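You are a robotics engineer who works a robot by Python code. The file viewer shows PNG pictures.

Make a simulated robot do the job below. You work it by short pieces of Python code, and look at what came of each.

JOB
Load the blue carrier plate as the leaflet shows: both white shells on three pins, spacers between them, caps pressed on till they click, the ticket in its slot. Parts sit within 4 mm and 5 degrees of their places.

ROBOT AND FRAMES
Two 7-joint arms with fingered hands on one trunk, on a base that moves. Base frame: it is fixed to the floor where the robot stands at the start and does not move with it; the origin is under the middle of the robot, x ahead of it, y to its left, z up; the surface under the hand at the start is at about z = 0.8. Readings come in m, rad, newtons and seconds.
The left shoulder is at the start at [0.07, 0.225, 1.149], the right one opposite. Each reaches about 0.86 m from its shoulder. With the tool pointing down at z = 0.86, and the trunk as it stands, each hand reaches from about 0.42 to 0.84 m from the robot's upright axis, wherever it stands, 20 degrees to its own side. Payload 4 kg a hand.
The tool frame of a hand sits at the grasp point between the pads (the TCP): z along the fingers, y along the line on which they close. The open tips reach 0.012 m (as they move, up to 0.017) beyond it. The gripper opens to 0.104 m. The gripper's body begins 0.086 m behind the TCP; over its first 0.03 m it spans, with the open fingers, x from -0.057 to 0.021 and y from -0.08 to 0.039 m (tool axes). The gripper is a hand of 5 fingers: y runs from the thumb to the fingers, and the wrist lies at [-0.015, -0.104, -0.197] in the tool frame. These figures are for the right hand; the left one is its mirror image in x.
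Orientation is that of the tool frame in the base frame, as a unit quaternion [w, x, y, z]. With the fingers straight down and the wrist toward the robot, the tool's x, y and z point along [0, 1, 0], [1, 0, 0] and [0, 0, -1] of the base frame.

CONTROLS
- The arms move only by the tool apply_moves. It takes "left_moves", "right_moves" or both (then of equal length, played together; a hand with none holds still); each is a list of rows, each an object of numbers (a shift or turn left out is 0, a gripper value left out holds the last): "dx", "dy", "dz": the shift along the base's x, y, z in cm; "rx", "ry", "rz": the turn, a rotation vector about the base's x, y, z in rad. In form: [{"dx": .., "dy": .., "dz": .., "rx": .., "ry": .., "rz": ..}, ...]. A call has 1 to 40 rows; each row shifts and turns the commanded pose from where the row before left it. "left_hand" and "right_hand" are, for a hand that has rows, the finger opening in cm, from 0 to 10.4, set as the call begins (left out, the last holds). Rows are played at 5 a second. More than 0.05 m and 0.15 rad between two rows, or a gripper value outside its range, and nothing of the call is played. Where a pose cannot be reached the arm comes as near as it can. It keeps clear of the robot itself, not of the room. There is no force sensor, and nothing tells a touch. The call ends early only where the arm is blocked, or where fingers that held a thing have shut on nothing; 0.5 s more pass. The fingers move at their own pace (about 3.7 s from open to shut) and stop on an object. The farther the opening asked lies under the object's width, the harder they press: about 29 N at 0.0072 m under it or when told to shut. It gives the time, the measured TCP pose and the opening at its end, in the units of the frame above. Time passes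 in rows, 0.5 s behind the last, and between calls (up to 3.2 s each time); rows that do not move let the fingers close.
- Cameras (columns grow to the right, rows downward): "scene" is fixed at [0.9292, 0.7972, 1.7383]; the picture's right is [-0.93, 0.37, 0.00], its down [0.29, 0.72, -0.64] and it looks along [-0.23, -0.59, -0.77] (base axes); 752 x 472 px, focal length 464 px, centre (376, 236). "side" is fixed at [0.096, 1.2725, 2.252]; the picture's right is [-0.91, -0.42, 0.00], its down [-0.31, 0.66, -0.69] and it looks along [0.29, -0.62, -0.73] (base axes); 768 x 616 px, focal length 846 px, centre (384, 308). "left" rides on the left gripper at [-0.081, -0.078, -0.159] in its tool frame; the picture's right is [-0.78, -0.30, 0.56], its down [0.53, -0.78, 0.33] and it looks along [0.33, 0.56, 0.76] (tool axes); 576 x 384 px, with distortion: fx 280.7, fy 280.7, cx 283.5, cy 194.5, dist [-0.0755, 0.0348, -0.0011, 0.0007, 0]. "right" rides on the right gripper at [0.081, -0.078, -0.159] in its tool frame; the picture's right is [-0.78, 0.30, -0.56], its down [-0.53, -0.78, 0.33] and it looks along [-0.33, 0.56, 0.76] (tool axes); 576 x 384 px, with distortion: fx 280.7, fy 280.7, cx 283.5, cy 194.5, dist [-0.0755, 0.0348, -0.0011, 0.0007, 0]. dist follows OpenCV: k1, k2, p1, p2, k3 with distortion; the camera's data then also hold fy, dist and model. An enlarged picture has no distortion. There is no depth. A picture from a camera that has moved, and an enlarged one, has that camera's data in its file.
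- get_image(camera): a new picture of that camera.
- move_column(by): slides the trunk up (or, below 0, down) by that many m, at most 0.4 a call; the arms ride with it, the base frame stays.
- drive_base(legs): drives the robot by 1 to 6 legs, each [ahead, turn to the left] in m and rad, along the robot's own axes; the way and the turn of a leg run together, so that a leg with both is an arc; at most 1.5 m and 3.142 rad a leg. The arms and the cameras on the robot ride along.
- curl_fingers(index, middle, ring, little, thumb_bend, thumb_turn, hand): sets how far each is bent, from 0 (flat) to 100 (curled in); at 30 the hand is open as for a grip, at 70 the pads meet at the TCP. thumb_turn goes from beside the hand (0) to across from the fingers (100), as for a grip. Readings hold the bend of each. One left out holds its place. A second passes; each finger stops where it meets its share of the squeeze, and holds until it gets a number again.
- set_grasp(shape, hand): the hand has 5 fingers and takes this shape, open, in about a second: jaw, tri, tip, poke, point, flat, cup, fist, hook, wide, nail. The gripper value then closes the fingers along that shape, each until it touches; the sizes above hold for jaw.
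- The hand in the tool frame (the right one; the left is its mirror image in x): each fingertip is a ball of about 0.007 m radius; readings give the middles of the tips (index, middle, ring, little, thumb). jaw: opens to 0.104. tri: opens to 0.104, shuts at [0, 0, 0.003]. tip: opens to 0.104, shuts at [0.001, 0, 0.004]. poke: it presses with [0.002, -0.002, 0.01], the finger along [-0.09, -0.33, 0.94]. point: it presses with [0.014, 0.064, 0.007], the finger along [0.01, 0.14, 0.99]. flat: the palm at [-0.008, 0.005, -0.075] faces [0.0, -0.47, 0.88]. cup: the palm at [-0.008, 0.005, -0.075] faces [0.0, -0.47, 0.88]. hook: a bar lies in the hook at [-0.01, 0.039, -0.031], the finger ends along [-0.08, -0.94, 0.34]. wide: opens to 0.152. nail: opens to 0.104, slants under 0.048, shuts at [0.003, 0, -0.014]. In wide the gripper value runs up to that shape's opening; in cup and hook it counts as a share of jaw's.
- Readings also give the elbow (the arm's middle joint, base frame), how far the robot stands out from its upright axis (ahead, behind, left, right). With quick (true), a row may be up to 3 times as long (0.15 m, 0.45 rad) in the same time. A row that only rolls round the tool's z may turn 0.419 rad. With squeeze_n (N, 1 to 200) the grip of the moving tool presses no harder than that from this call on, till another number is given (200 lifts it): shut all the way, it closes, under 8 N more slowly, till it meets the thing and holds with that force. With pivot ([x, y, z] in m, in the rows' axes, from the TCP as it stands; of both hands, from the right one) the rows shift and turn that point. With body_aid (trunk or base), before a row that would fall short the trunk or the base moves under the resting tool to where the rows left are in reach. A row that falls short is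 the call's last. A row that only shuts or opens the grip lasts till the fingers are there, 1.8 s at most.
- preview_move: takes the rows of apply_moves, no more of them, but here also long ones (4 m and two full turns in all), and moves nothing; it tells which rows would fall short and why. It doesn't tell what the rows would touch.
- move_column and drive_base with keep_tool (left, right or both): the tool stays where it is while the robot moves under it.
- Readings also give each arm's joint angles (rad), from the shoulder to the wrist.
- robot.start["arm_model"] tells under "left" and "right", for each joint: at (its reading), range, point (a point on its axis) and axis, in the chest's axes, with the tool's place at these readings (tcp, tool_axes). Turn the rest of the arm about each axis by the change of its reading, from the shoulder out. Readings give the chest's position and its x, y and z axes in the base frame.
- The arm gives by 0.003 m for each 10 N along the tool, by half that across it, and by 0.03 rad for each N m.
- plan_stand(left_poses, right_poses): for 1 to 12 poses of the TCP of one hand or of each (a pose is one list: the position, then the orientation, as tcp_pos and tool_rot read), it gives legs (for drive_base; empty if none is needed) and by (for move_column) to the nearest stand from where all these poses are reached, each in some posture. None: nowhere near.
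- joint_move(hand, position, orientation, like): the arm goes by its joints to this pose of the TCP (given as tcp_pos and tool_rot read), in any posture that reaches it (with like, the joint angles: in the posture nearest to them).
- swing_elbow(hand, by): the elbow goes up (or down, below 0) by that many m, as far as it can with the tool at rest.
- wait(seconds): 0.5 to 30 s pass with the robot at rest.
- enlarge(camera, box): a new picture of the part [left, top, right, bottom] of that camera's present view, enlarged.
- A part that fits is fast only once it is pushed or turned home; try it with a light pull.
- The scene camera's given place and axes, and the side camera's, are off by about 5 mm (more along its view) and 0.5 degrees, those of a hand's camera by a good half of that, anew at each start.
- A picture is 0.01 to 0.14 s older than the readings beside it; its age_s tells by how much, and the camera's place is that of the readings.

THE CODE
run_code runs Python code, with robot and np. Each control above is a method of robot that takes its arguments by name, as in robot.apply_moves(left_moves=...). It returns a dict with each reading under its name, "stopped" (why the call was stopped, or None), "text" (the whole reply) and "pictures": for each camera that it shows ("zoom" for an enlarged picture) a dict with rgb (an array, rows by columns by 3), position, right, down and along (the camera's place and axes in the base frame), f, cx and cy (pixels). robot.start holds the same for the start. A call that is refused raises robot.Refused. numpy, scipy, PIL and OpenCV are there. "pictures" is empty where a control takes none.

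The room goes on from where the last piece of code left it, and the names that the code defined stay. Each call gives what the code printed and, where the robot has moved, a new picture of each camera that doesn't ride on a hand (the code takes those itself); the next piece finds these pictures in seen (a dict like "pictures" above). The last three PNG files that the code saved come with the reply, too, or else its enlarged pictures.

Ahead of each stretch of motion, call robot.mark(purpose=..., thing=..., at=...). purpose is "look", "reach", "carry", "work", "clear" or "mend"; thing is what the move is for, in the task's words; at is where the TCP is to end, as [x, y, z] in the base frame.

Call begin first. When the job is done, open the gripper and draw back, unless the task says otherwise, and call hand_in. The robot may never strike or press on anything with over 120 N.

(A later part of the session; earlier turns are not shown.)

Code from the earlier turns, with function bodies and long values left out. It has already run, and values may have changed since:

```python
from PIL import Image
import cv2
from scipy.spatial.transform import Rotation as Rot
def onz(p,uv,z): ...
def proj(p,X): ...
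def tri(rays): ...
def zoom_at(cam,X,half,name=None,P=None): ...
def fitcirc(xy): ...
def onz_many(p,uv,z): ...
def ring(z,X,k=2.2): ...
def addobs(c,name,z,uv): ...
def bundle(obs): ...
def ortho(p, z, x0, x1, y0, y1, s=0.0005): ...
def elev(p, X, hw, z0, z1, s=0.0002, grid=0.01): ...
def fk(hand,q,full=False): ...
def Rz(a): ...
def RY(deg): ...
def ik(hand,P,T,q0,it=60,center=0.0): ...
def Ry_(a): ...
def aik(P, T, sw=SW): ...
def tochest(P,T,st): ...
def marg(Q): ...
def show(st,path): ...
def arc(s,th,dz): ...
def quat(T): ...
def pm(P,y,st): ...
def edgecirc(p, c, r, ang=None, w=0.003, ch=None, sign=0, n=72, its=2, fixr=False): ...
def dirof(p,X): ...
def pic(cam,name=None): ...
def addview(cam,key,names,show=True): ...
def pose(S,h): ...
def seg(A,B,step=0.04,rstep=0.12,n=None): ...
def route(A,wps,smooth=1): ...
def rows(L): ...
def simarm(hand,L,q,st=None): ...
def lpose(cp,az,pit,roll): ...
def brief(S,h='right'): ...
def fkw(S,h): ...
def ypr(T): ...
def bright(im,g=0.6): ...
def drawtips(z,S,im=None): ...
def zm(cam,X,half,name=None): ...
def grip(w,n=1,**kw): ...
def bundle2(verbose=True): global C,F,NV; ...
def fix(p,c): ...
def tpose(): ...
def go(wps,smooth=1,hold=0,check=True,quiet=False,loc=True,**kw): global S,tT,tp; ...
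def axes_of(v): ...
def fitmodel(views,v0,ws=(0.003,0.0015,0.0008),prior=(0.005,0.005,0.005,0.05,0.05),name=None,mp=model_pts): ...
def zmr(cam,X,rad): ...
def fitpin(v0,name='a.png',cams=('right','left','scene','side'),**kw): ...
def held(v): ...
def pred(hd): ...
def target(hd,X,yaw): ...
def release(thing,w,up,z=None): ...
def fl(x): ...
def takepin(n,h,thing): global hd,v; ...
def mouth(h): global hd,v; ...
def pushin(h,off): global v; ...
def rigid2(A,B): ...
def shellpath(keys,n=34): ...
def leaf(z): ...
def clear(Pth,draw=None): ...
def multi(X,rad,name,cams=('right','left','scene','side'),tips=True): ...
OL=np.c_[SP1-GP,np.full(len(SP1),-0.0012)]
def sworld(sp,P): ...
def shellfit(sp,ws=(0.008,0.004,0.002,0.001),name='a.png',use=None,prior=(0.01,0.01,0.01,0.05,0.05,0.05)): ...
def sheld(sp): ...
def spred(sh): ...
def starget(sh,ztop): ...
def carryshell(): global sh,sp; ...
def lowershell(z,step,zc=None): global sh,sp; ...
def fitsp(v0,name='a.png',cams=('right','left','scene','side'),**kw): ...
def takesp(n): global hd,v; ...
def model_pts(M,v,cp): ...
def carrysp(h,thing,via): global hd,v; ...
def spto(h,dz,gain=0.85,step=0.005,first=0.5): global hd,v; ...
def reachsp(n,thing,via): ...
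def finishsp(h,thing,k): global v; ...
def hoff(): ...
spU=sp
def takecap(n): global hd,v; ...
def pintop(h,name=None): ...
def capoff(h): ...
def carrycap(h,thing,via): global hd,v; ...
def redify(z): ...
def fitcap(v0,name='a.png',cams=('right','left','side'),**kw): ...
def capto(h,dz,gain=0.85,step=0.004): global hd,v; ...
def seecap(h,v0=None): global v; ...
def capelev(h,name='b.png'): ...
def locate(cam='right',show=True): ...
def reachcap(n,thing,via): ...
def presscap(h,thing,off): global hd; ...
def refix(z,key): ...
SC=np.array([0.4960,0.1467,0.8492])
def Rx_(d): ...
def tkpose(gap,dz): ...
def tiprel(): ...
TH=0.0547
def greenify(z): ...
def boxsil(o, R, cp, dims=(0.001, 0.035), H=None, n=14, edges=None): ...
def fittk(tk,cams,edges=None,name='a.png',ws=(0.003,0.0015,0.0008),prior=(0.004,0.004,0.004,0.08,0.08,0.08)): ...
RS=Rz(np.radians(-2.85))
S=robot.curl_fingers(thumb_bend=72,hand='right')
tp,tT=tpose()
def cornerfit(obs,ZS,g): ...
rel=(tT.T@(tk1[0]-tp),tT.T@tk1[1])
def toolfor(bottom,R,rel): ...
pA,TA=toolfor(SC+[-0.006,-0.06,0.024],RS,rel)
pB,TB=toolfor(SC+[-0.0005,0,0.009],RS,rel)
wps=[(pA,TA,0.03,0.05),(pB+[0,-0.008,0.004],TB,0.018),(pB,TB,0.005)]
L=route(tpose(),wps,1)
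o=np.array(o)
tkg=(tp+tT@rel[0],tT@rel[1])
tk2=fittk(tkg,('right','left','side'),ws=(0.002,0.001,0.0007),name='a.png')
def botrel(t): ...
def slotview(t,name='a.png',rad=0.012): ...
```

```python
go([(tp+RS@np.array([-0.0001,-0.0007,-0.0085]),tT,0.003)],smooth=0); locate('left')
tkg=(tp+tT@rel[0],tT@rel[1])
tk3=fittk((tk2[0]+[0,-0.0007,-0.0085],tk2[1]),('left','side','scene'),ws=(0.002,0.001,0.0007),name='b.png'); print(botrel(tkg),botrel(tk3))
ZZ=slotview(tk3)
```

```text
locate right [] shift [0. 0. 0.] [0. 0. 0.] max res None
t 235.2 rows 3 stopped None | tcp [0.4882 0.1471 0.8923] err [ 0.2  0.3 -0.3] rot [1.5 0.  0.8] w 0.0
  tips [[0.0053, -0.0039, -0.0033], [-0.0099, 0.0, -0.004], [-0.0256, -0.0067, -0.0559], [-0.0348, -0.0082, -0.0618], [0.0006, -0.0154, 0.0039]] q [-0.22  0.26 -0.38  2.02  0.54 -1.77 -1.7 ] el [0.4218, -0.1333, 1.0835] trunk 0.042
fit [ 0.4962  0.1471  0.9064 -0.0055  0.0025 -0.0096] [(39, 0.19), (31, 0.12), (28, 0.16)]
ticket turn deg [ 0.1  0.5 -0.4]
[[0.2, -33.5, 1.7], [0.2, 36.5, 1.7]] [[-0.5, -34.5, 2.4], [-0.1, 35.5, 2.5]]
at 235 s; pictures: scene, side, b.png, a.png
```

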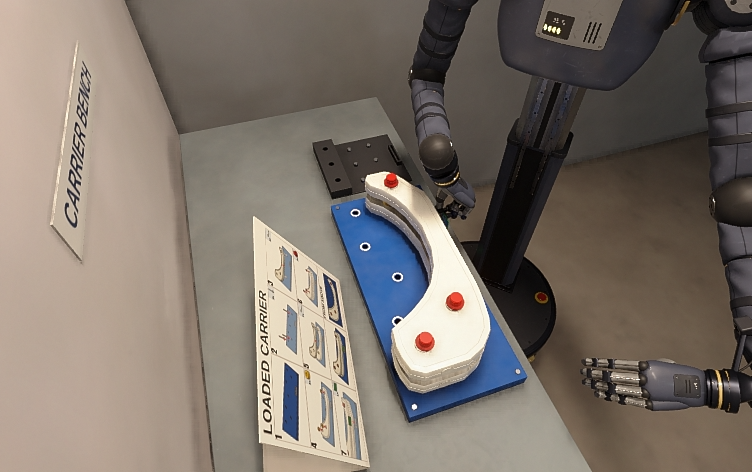

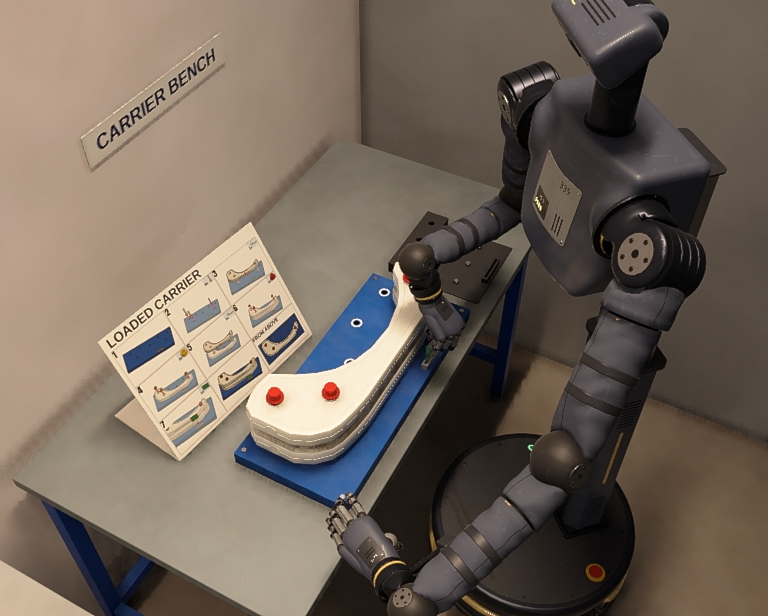

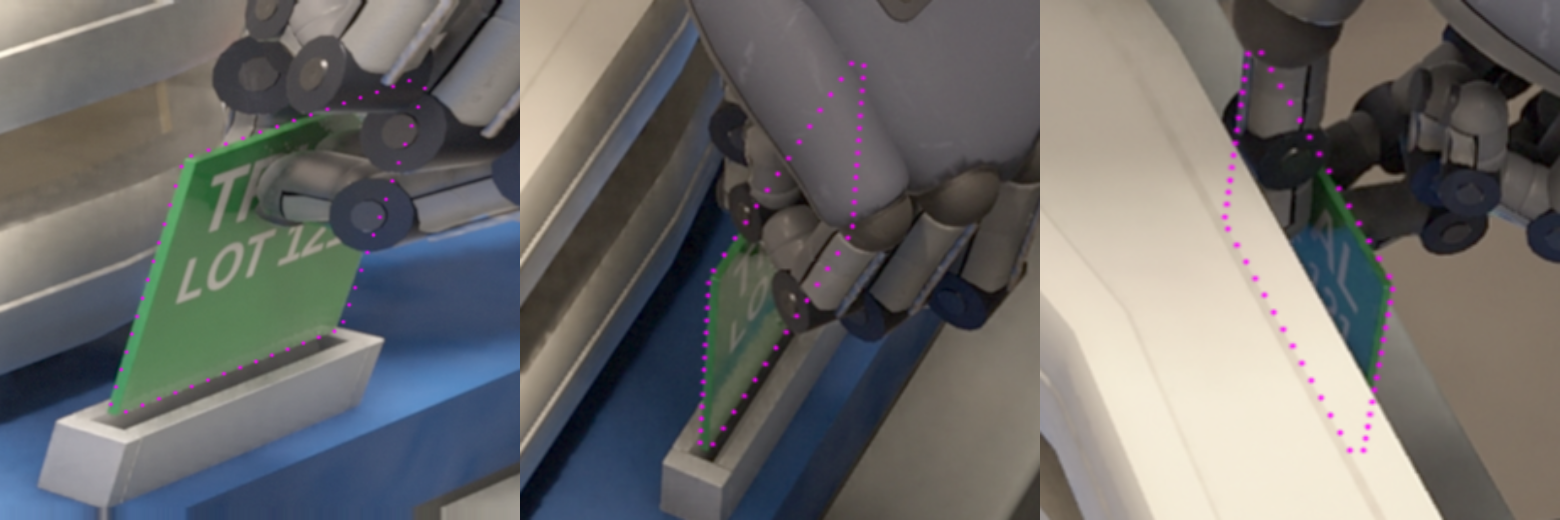

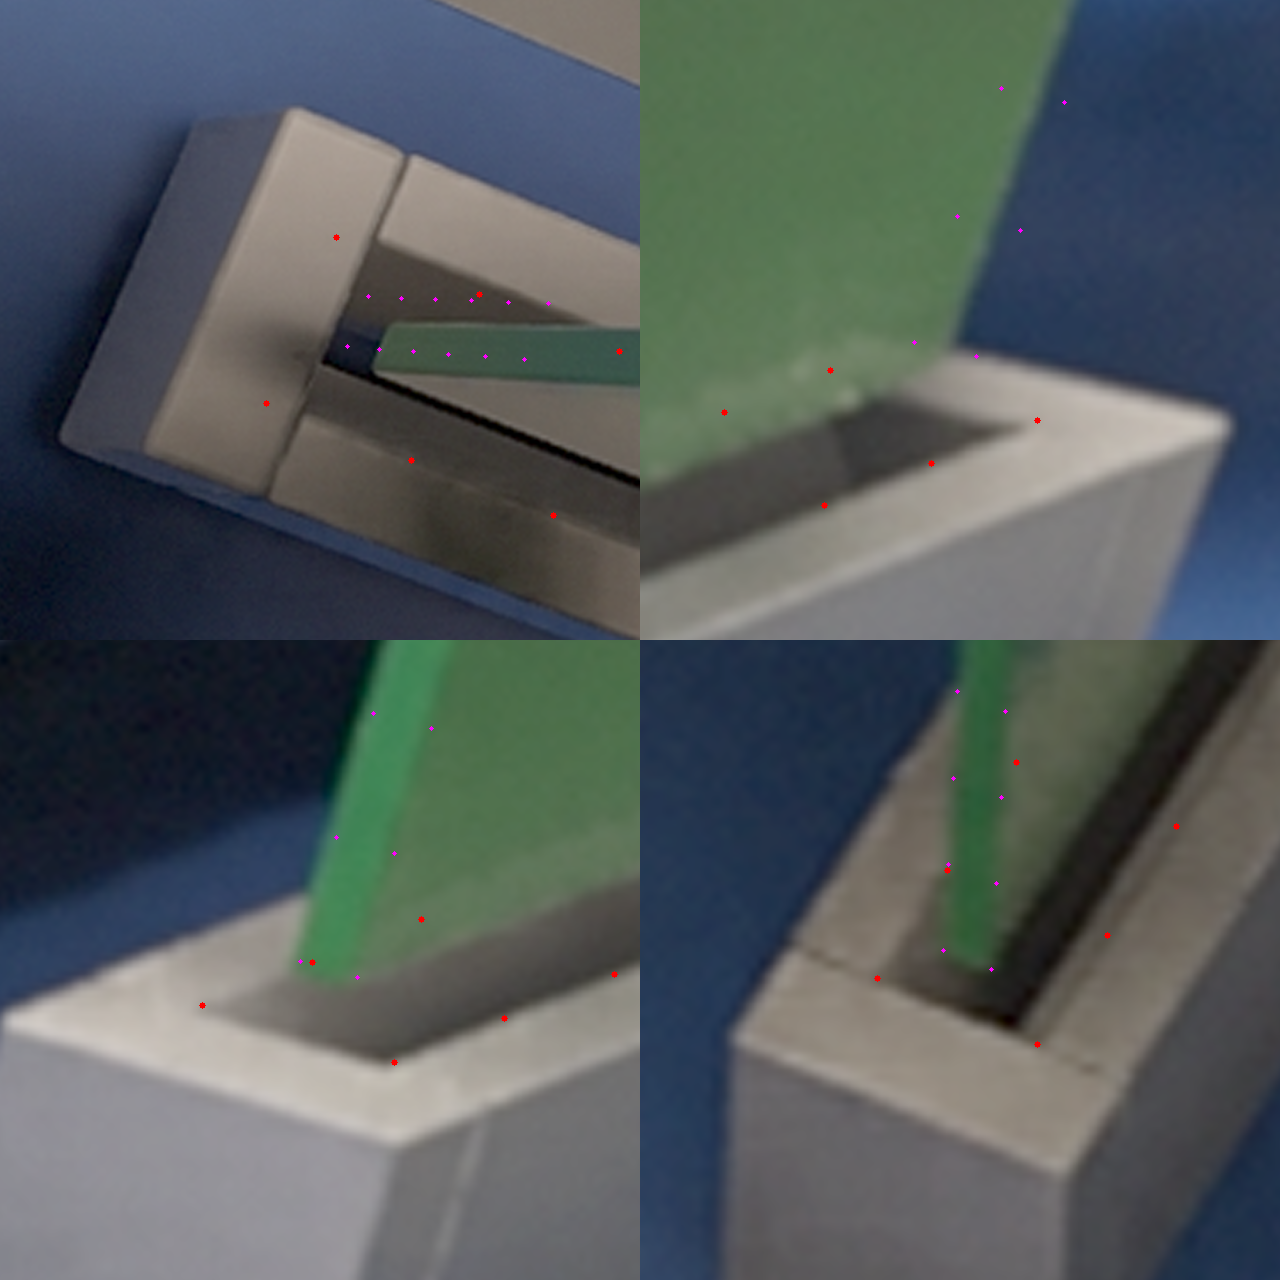

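```python
tg=tp+RS@np.array([-0.0001,-0.0003,-0.0185])
robot.mark(purpose='carry',thing='ticket',at=[float(a) for a in tg])
go([(tg,tT,0.0027)],smooth=0); locate('left')
tkg=(tp+tT@rel[0],tT@rel[1])
tk4=fittk((tk2[0]+[0,-0.001,-0.0262],tk2[1]),('left','side','right'),edges='top',ws=(0.002,0.001,0.0007),name='b.png'); print(botrel(tkg),botrel(tk4))
ZZ=slotview(tk4)
```

```text
locate right [] shift [0. 0. 0.] [0. 0. 0.] max res None
t 236.9 rows 7 stopped None | tcp [0.4874 0.1469 0.8737] err [-0.7  0.1 -0.1] rot [-0.5 -1.4 -2. ] w 0.0
  tips [[0.006, -0.0042, -0.0036], [-0.0114, -0.0007, -0.0042], [-0.0256, -0.0067, -0.0559], [-0.0348, -0.0082, -0.0618], [0.0006, -0.0154, 0.0039]] q [-0.23  0.26 -0.39  1.96  0.53 -1.72 -1.72] el [0.4218, -0.1333, 1.0835] trunk 0.042
fit [ 0.4951  0.1486  0.891   0.0931 -0.0806 -0.0046] [(13, 0.16), (20, 0.04), (19, 0.24)]
ticket turn deg [ 6. -4. -0.]
[[-0.6, -33.8, -16.9], [-0.4, 36.2, -16.9]] [[2.9, -27.3, -16.1], [2.7, 42.4, -8.8]]
at 237 s; pictures: scene, side, b.png, a.png
```

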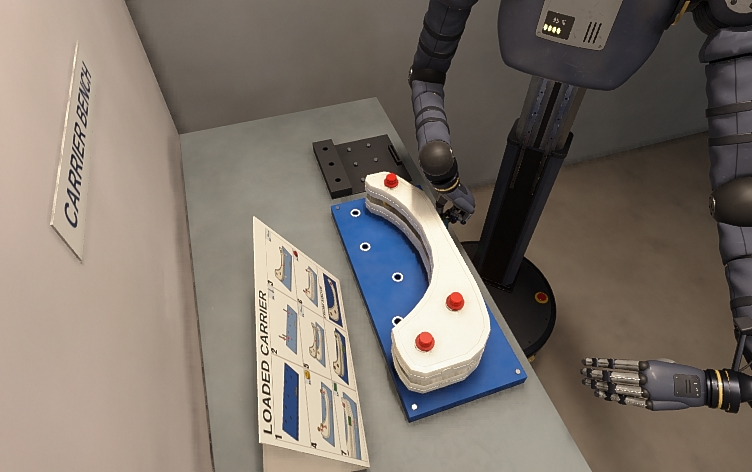

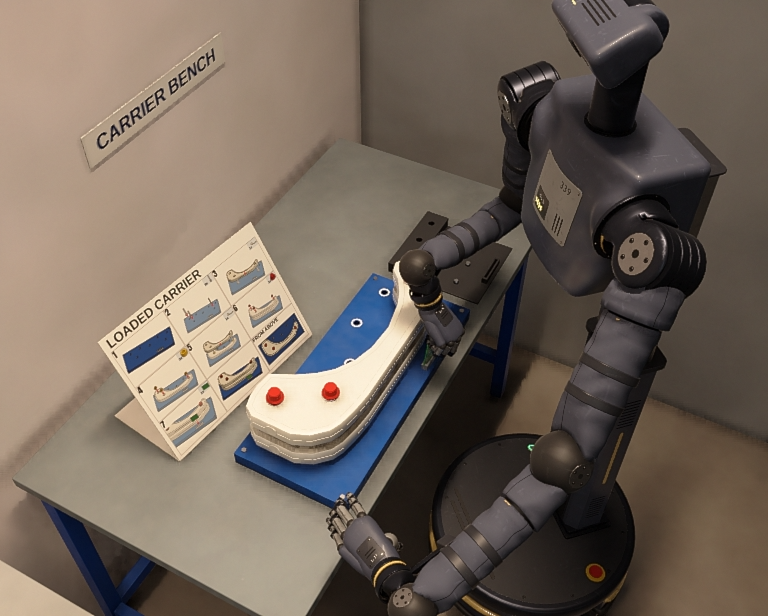

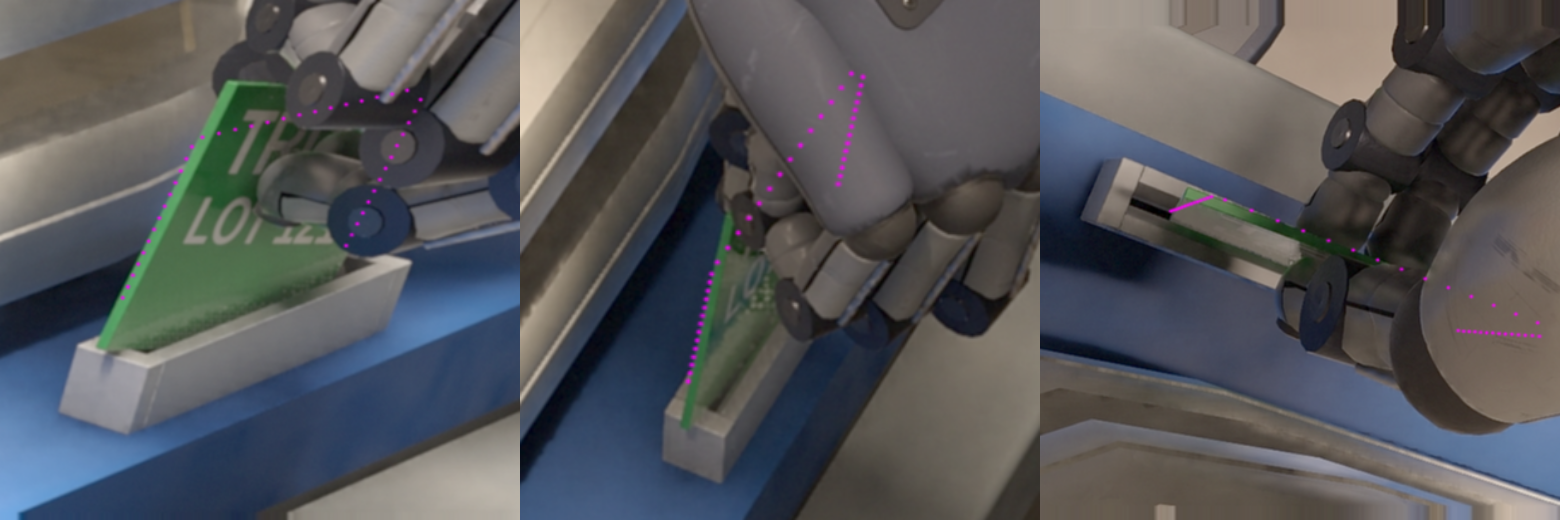

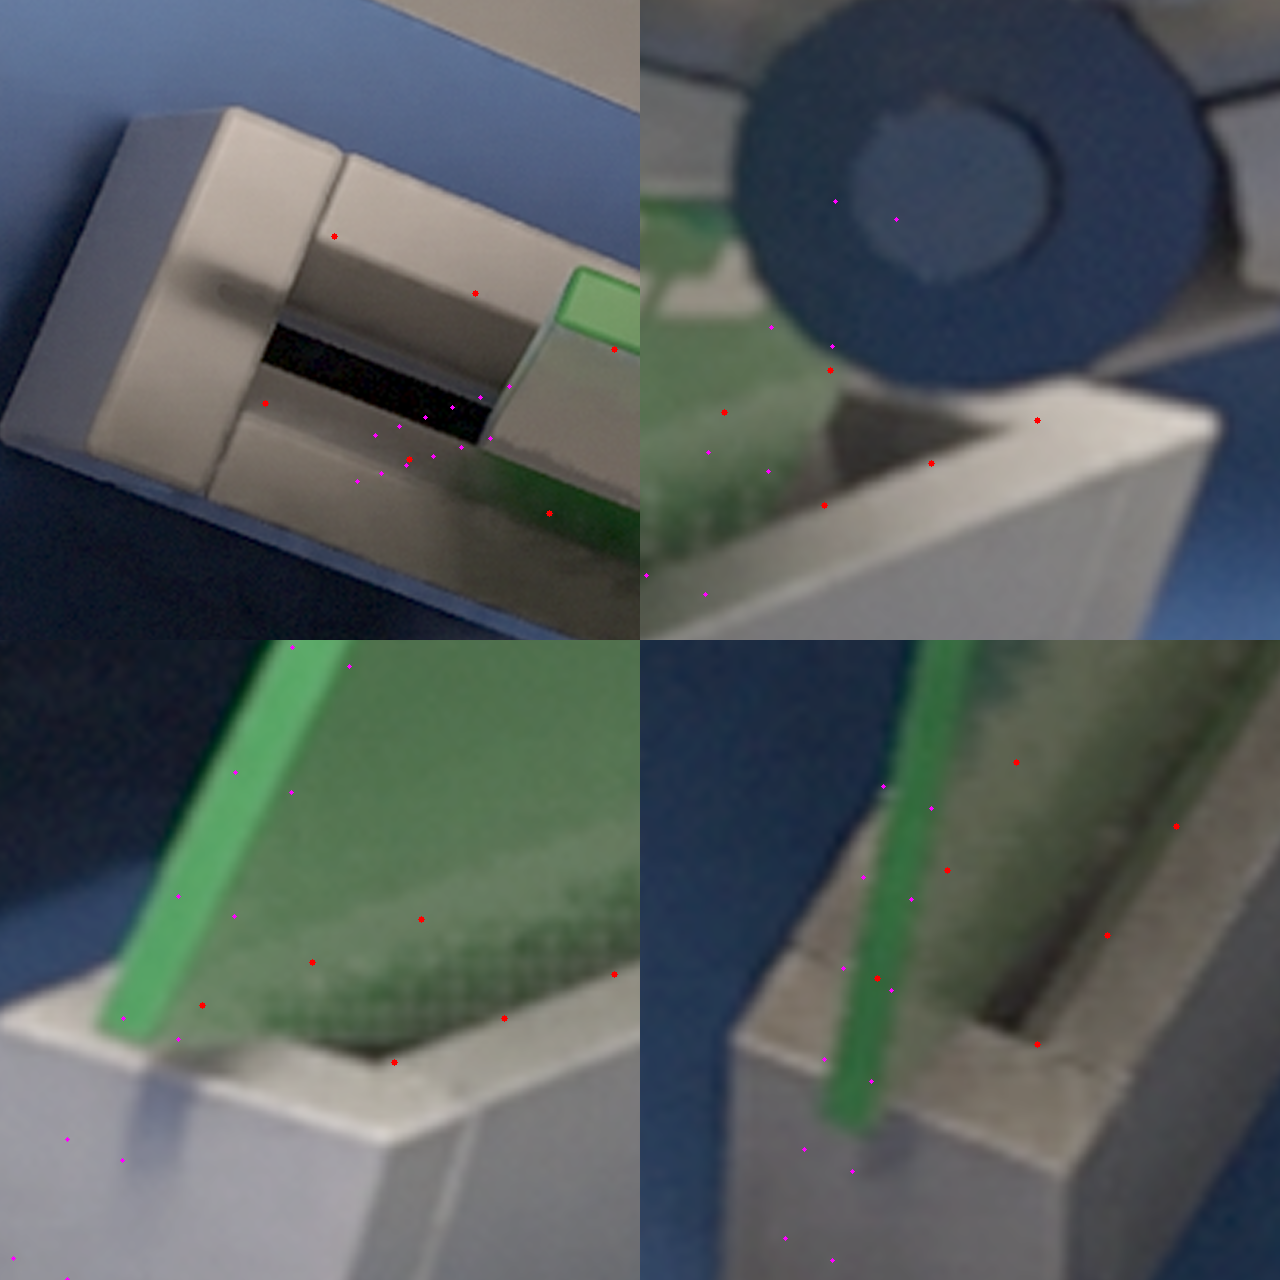

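```python
Rg=RS@Rot.from_rotvec([np.radians(11),0,0]).as_matrix()
g=(SC+RS@np.array([0,0.044,0.0015])+Rg@np.array([0,-0.035,TH]),Rg)
c=SC+[0,0,0.022]
ZS={k:zmr(k,c,0.045) for k in ('right','left','side','scene')}
out=[]
for k in ZS:
    z=ZS[k]; im=bright(z['rgb']).copy()
    for sy in(-1,1):
        for h in (0,-TH):
            u=proj(z,g[0]+g[1]@np.array([0,sy*.035,h])); cv2.circle(im,(int(u[0]),int(u[1])),5,(255,0,255),1); print(k,sy,h,u.round(1))
    out.append(np.pad(im,((0,616-im.shape[0]),(0,768-im.shape[1]),(0,0))))
Image.fromarray(np.vstack([np.hstack(out[:2])[:400],np.hstack(out[2:])])).save('a.png')
```

```text
right -1 0 [185.8 138.9]
right -1 -0.0547 [156.1 149.8]
right 1 0 [486.  253.6]
right 1 -0.0547 [389.6 237.7]
left -1 0 [417.   94.4]
left -1 -0.0547 [329.8 282.1]
left 1 0 [263.5 107.2]
left 1 -0.0547 [179.8 304.7]
side -1 0 [432.6 211.1]
side -1 -0.0547 [412.5 327.9]
side 1 0 [350.5 315. ]
side 1 -0.0547 [331.3 433.2]
scene -1 0 [348.3 146.9]
scene -1 -0.0547 [344.7 250.7]
scene 1 0 [421.2 244.7]
scene 1 -0.0547 [415.2 350.2]
at 237 s; pictures: a.png
```

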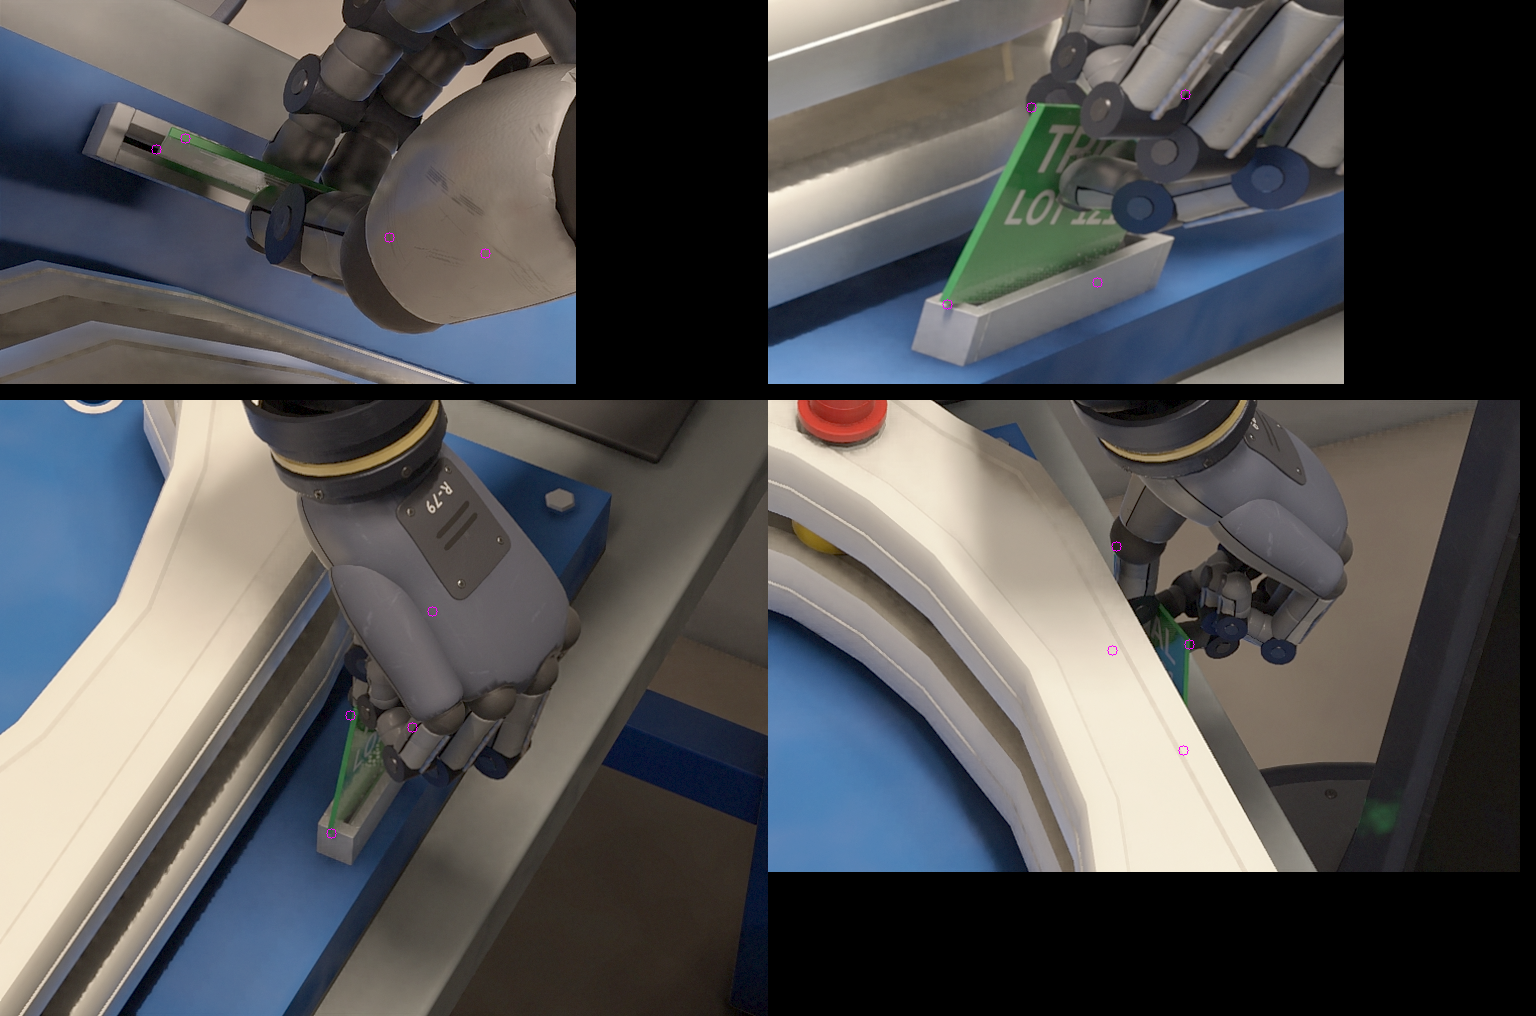

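```python
def tile2px(k,s,u):
    z,M=ZZ[k,s]; return z,np.linalg.solve(M[:,:2],np.array(u,float)-M[:,2])
Z5=dict(ZS); obs=[]
for key,(k,s),m,u in [('r',('right',-1),(0,-.035,0),(565+20,293+4)),('l',('left',1),(0,.035,-TH),(123+3,1036-640-3)),('s',('side',1),(0,.035,-TH),(845-640,1127-640))]:
    z,p=tile2px(k,s,u); Z5[key]=z; obs.append((key,m,p))
obs+=[('left',(0,.035,0),(1042-768,104.5)),('scene',(0,.035,0),(1190-768,640-400))]
tk5=cornerfit(obs,Z5,g); print(botrel(tk5))
tips=np.array(S['right_fingertips'])[[0,1,4]]@tT.T+tp
print('tips in ticket frame',((tips-tk5[0])@tk5[1]*1000).round(1), S['right_bend'])
print(robot.start['arm_model']['right']['range'])
ZZ=slotview(tk5)
```

```text
res [ 0.4  0.1  0.4  0.1 -0.8  0.1  0.6  0.7 -1.6 -0.9]
[0.495  0.1438 0.8953] [15.1 -1.6 -0.2]
[[0.7, -22.5, -15.8], [0.6, 45.1, 2.5]]
tips in ticket frame [[ -5.9  -7.9 -15.3]
 [ -7.2   9.1 -20.3]
 [  7.3  -5.6 -20.9]] [75.0, 74.0, 95.0, 97.0, 69.0, 100.0]
[[-1.15192, 2.96706], [-0.40143, 2.56563], [-2.56563, 2.56563], [0.03491, 2.51327], [-2.86234, 2.86234], [-2.00713, 2.00713], [-3.00197, 3.00197]]
at 237 s; pictures: a.png
```

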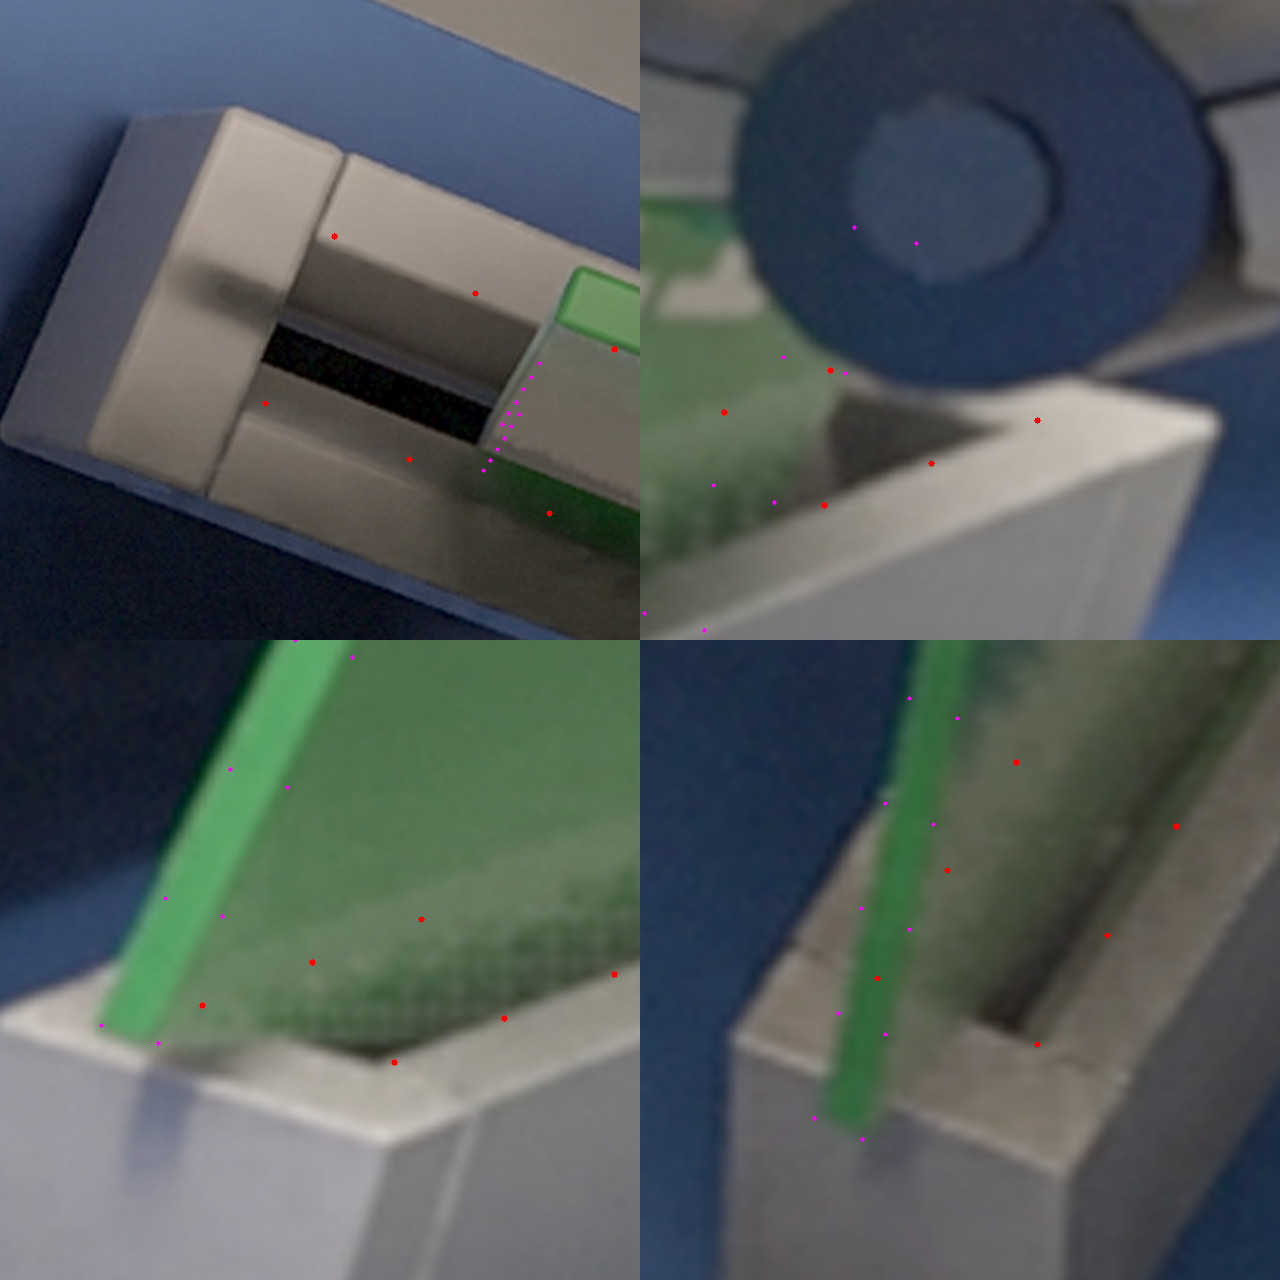

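```python
rel5=(tT.T@(tk5[0]-tp),tT.T@tk5[1])
def toolcorner(a,z,th,rel,x=0.0,lean=0.0):
    R=RS@Rot.from_rotvec([0,np.radians(lean),0]).as_matrix()@Rot.from_rotvec([np.radians(th),0,0]).as_matrix()
    b=SC+RS@np.array([x,a,z])/1000+R@np.array([0,0.035,0]); return toolfor(b,R,rel)
w1=toolcorner(-24,-11,14,rel5,0.4,-1.2); w2=toolcorner(-34.5,-4,6,rel5,0.1,-0.8); w3=toolcorner(-35.3,-5,0,rel5,0,-0.5); w4=toolcorner(-35,-16,0,rel5,0,-0.5)
for w in (w1,w2,w3,w4): print(w[0],ypr(w[1]))
L=route(tpose(),[w1+(0.003,0.03),w2+(0.003,0.03),w3+(0.003,0.03),w4+(0.003,0.03)],0); print(len(L),robot.preview_move(right_moves=rows(L))['text'])
```

```text
[0.4872 0.1461 0.8781] (np.float64(170.18), array([246.6, -67.5]))
[0.487  0.141  0.8816] (np.float64(172.18), array([ 232.9, -201.7]))
[0.4872 0.1438 0.8775] (np.float64(173.75), array([ 222.8, -300.1]))
[0.4872 0.1441 0.8665] (np.float64(173.75), array([ 222.8, -300.1]))
16 every row is in reach
right fingertips at the last pose, as now bent (base frame): [[0.489, 0.141, 0.872], [0.489, 0.156, 0.867], [0.486, 0.185, 0.913], [0.488, 0.197, 0.916], [0.503, 0.143, 0.866]]
at 237 s; pictures: scene, side
```

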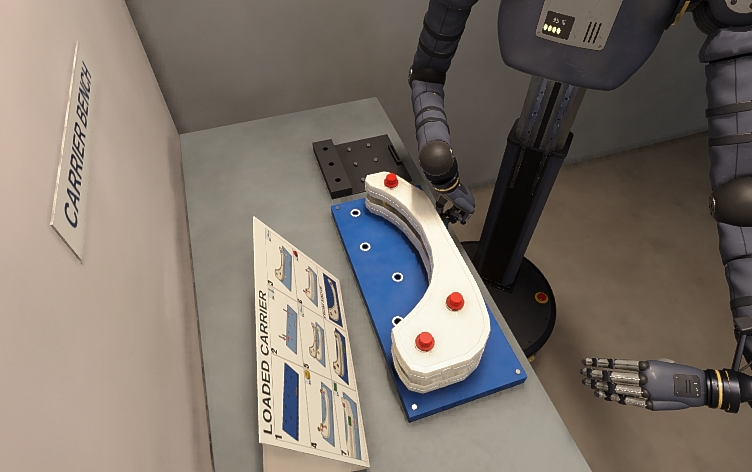

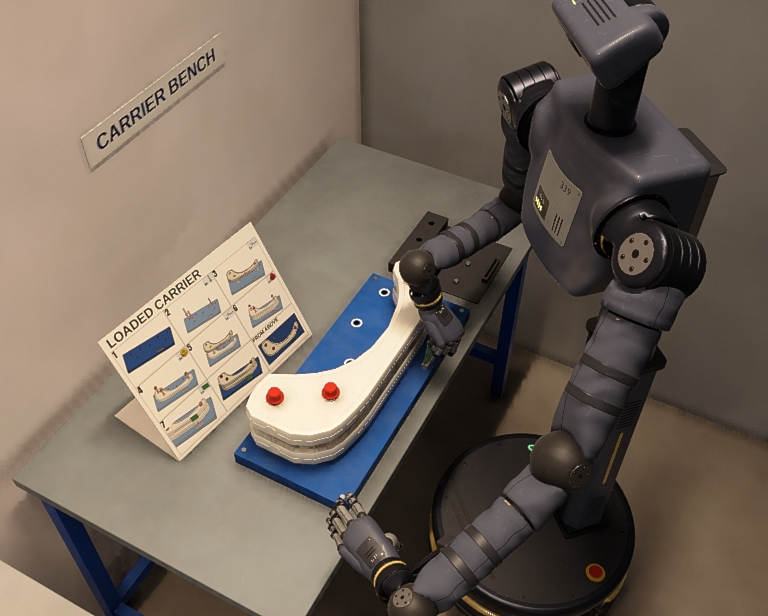

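```python
robot.mark(purpose='mend',thing='ticket',at=[float(a) for a in w4[0]])
go([w1+(0.003,0.03),w2+(0.003,0.03)],smooth=0); locate('left')
tkg=(tp+tT@rel5[0],tT@rel5[1]); print(botrel(tkg))
tk6=fittk(tkg,('left','side','right'),edges='top',ws=(0.0015,0.001,0.0007),name='b.png',prior=(0.001,)*3+(0.02,)*3); print(botrel(tk6))
ZZ=slotview(tkg)
```

```text
locate right [] shift [0. 0. 0.] [0. 0. 0.] max res None
t 238.7 rows 7 stopped None | tcp [0.487  0.1416 0.8826] err [0.1 0.7 1. ] rot [ 3.1 -0.7  0.9] w 0.0
  tips [[0.0054, -0.0036, -0.0034], [-0.0114, -0.0007, -0.0042], [-0.0256, -0.0067, -0.0559], [-0.0348, -0.0082, -0.0618], [0.0006, -0.0154, 0.0039]] q [-0.14  0.23 -0.44  1.91  0.51 -1.88 -1.63] el [0.4363, -0.1091, 1.0813] trunk 0.042
[[0.2, -33.7, -3.0], [-0.0, 35.9, 4.5]]
fit [ 0.4951  0.1413  0.9036 -0.0017 -0.0002  0.0108] [(26, 0.06), (19, 0.08), (22, 0.06)]
ticket turn deg [ 6.1 -0.8  0.7]
[[0.6, -34.4, -3.7], [-0.3, 35.2, 3.7]]
at 239 s; pictures: scene, side, b.png, a.png
```

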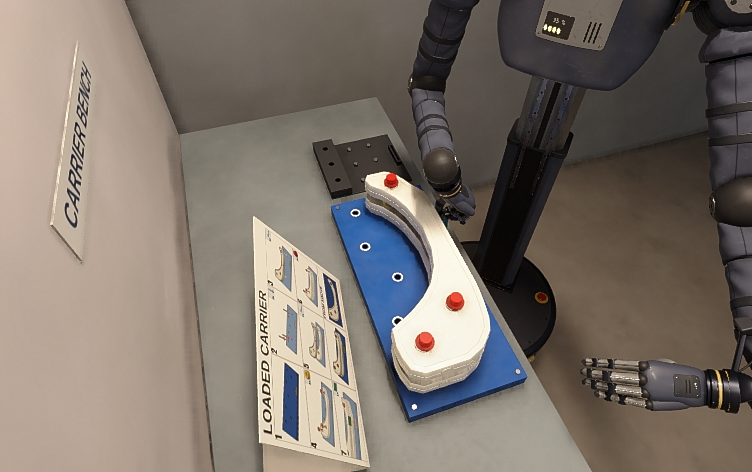

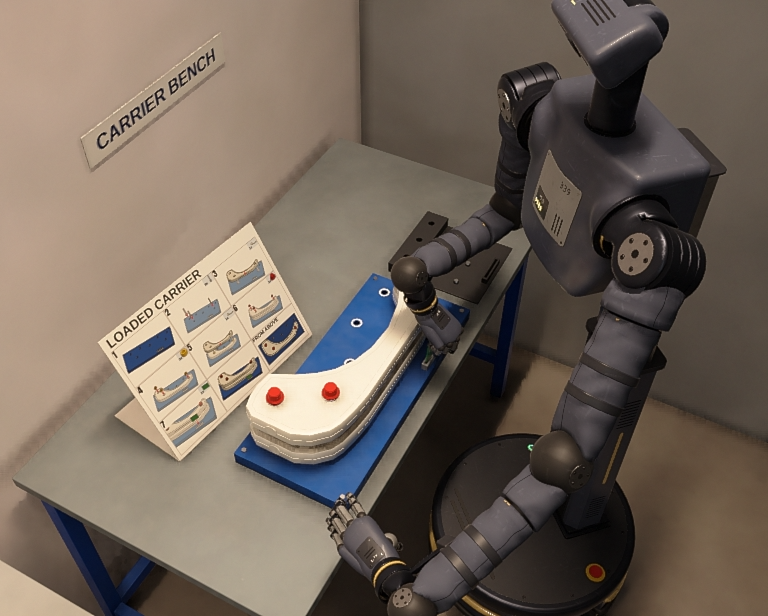

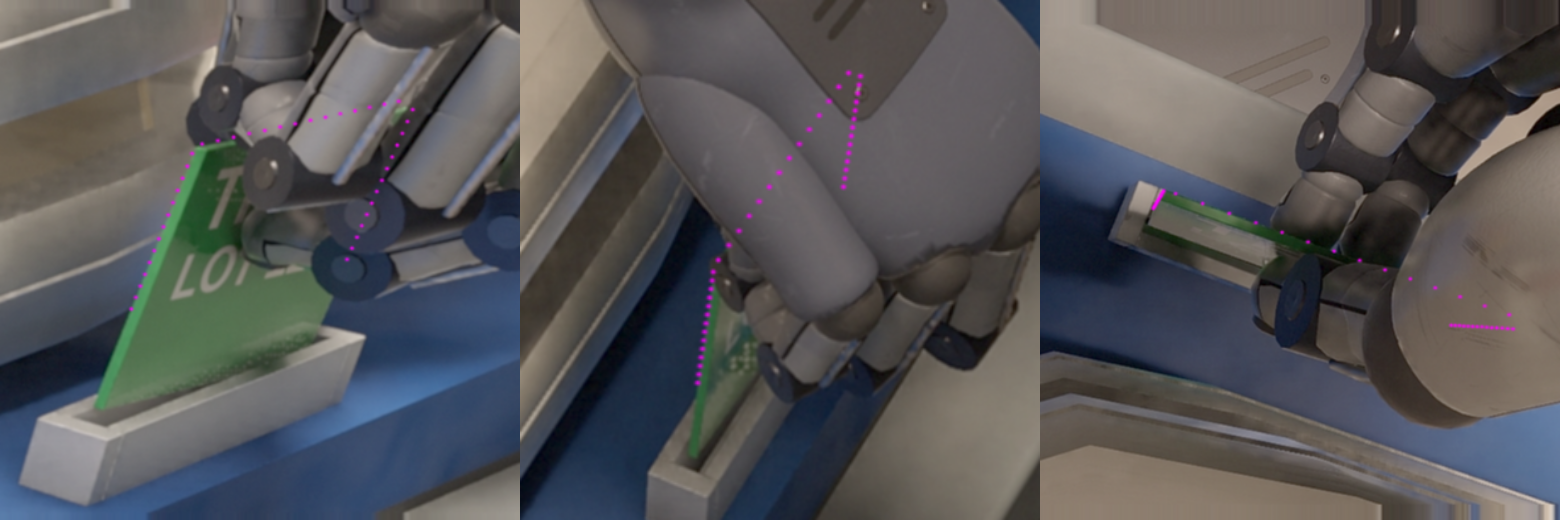

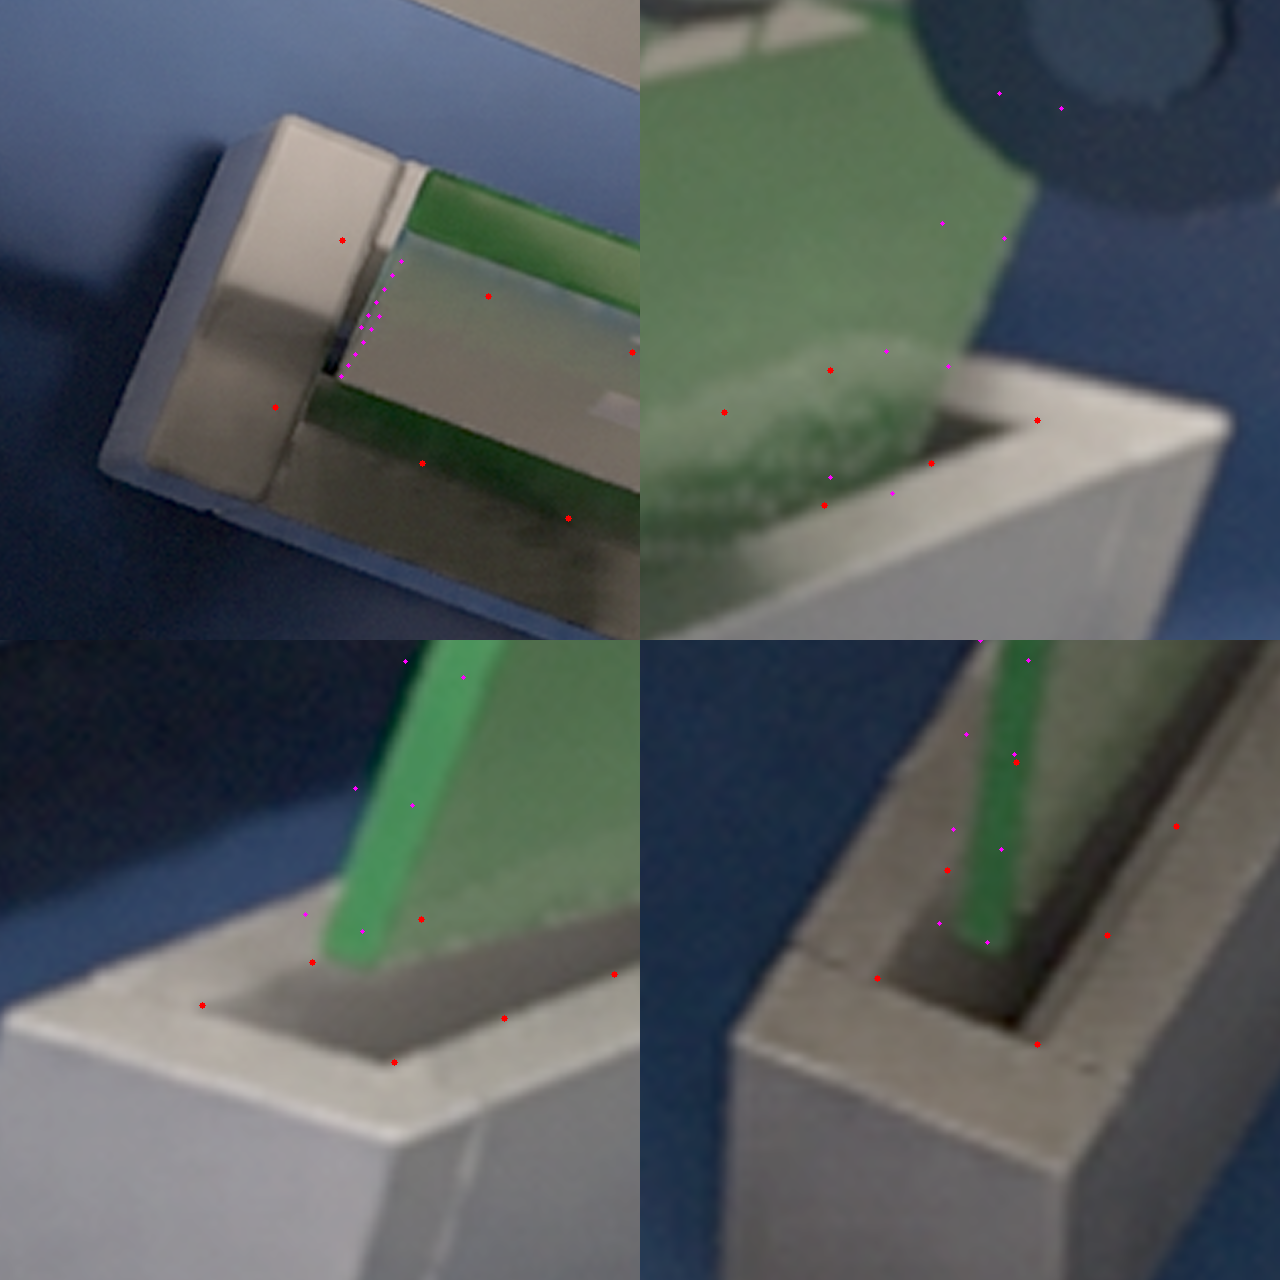

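```python
def tkcorner(a,z,th,x=0.,lean=0.,yaw=0.):
    R=RS@Rz(np.radians(yaw))@Rot.from_rotvec([0,np.radians(lean),0]).as_matrix()@Rot.from_rotvec([np.radians(th),0,0]).as_matrix()
    return SC+RS@np.array([x,a,z])/1000+R@np.array([0,0.035,TH]),R
t6=tkcorner(-34.9,-4.2,6.0,0.2,-0.8,0.6); print(botrel(t6))
rel6=(tT.T@(t6[0]-tp),tT.T@t6[1])
w3=toolcorner(-35.7,-7,3,rel6,0,-0.6)
go([w3+(0.002,0.015)],smooth=0); locate('left')
tkg=(tp+tT@rel6[0],tT@rel6[1]); print(botrel(tkg))
ZZ=slotview(tkg)
```

```text
[[0.2, -34.9, -4.2], [-0.6, 34.7, 3.1]]
locate right [] shift [0. 0. 0.] [0. 0. 0.] max res None
t 239.9 rows 4 stopped None | tcp [0.4879 0.1418 0.8764] err [ 0.6 -1.1 -1.8] rot [-5.5  3.5  3.4] w 0.0
  tips [[0.0054, -0.0036, -0.0034], [-0.0114, -0.0007, -0.0042], [-0.0256, -0.0067, -0.0559], [-0.0348, -0.0082, -0.0618], [0.0006, -0.0154, 0.0039]] q [-0.07  0.29 -0.53  1.85  0.59 -1.86 -1.53] el [0.4634, -0.1029, 1.0838] trunk 0.042
[[0.6, -36.9, -8.7], [0.3, 33.0, -5.4]]
at 240 s; pictures: scene, side, a.png
```

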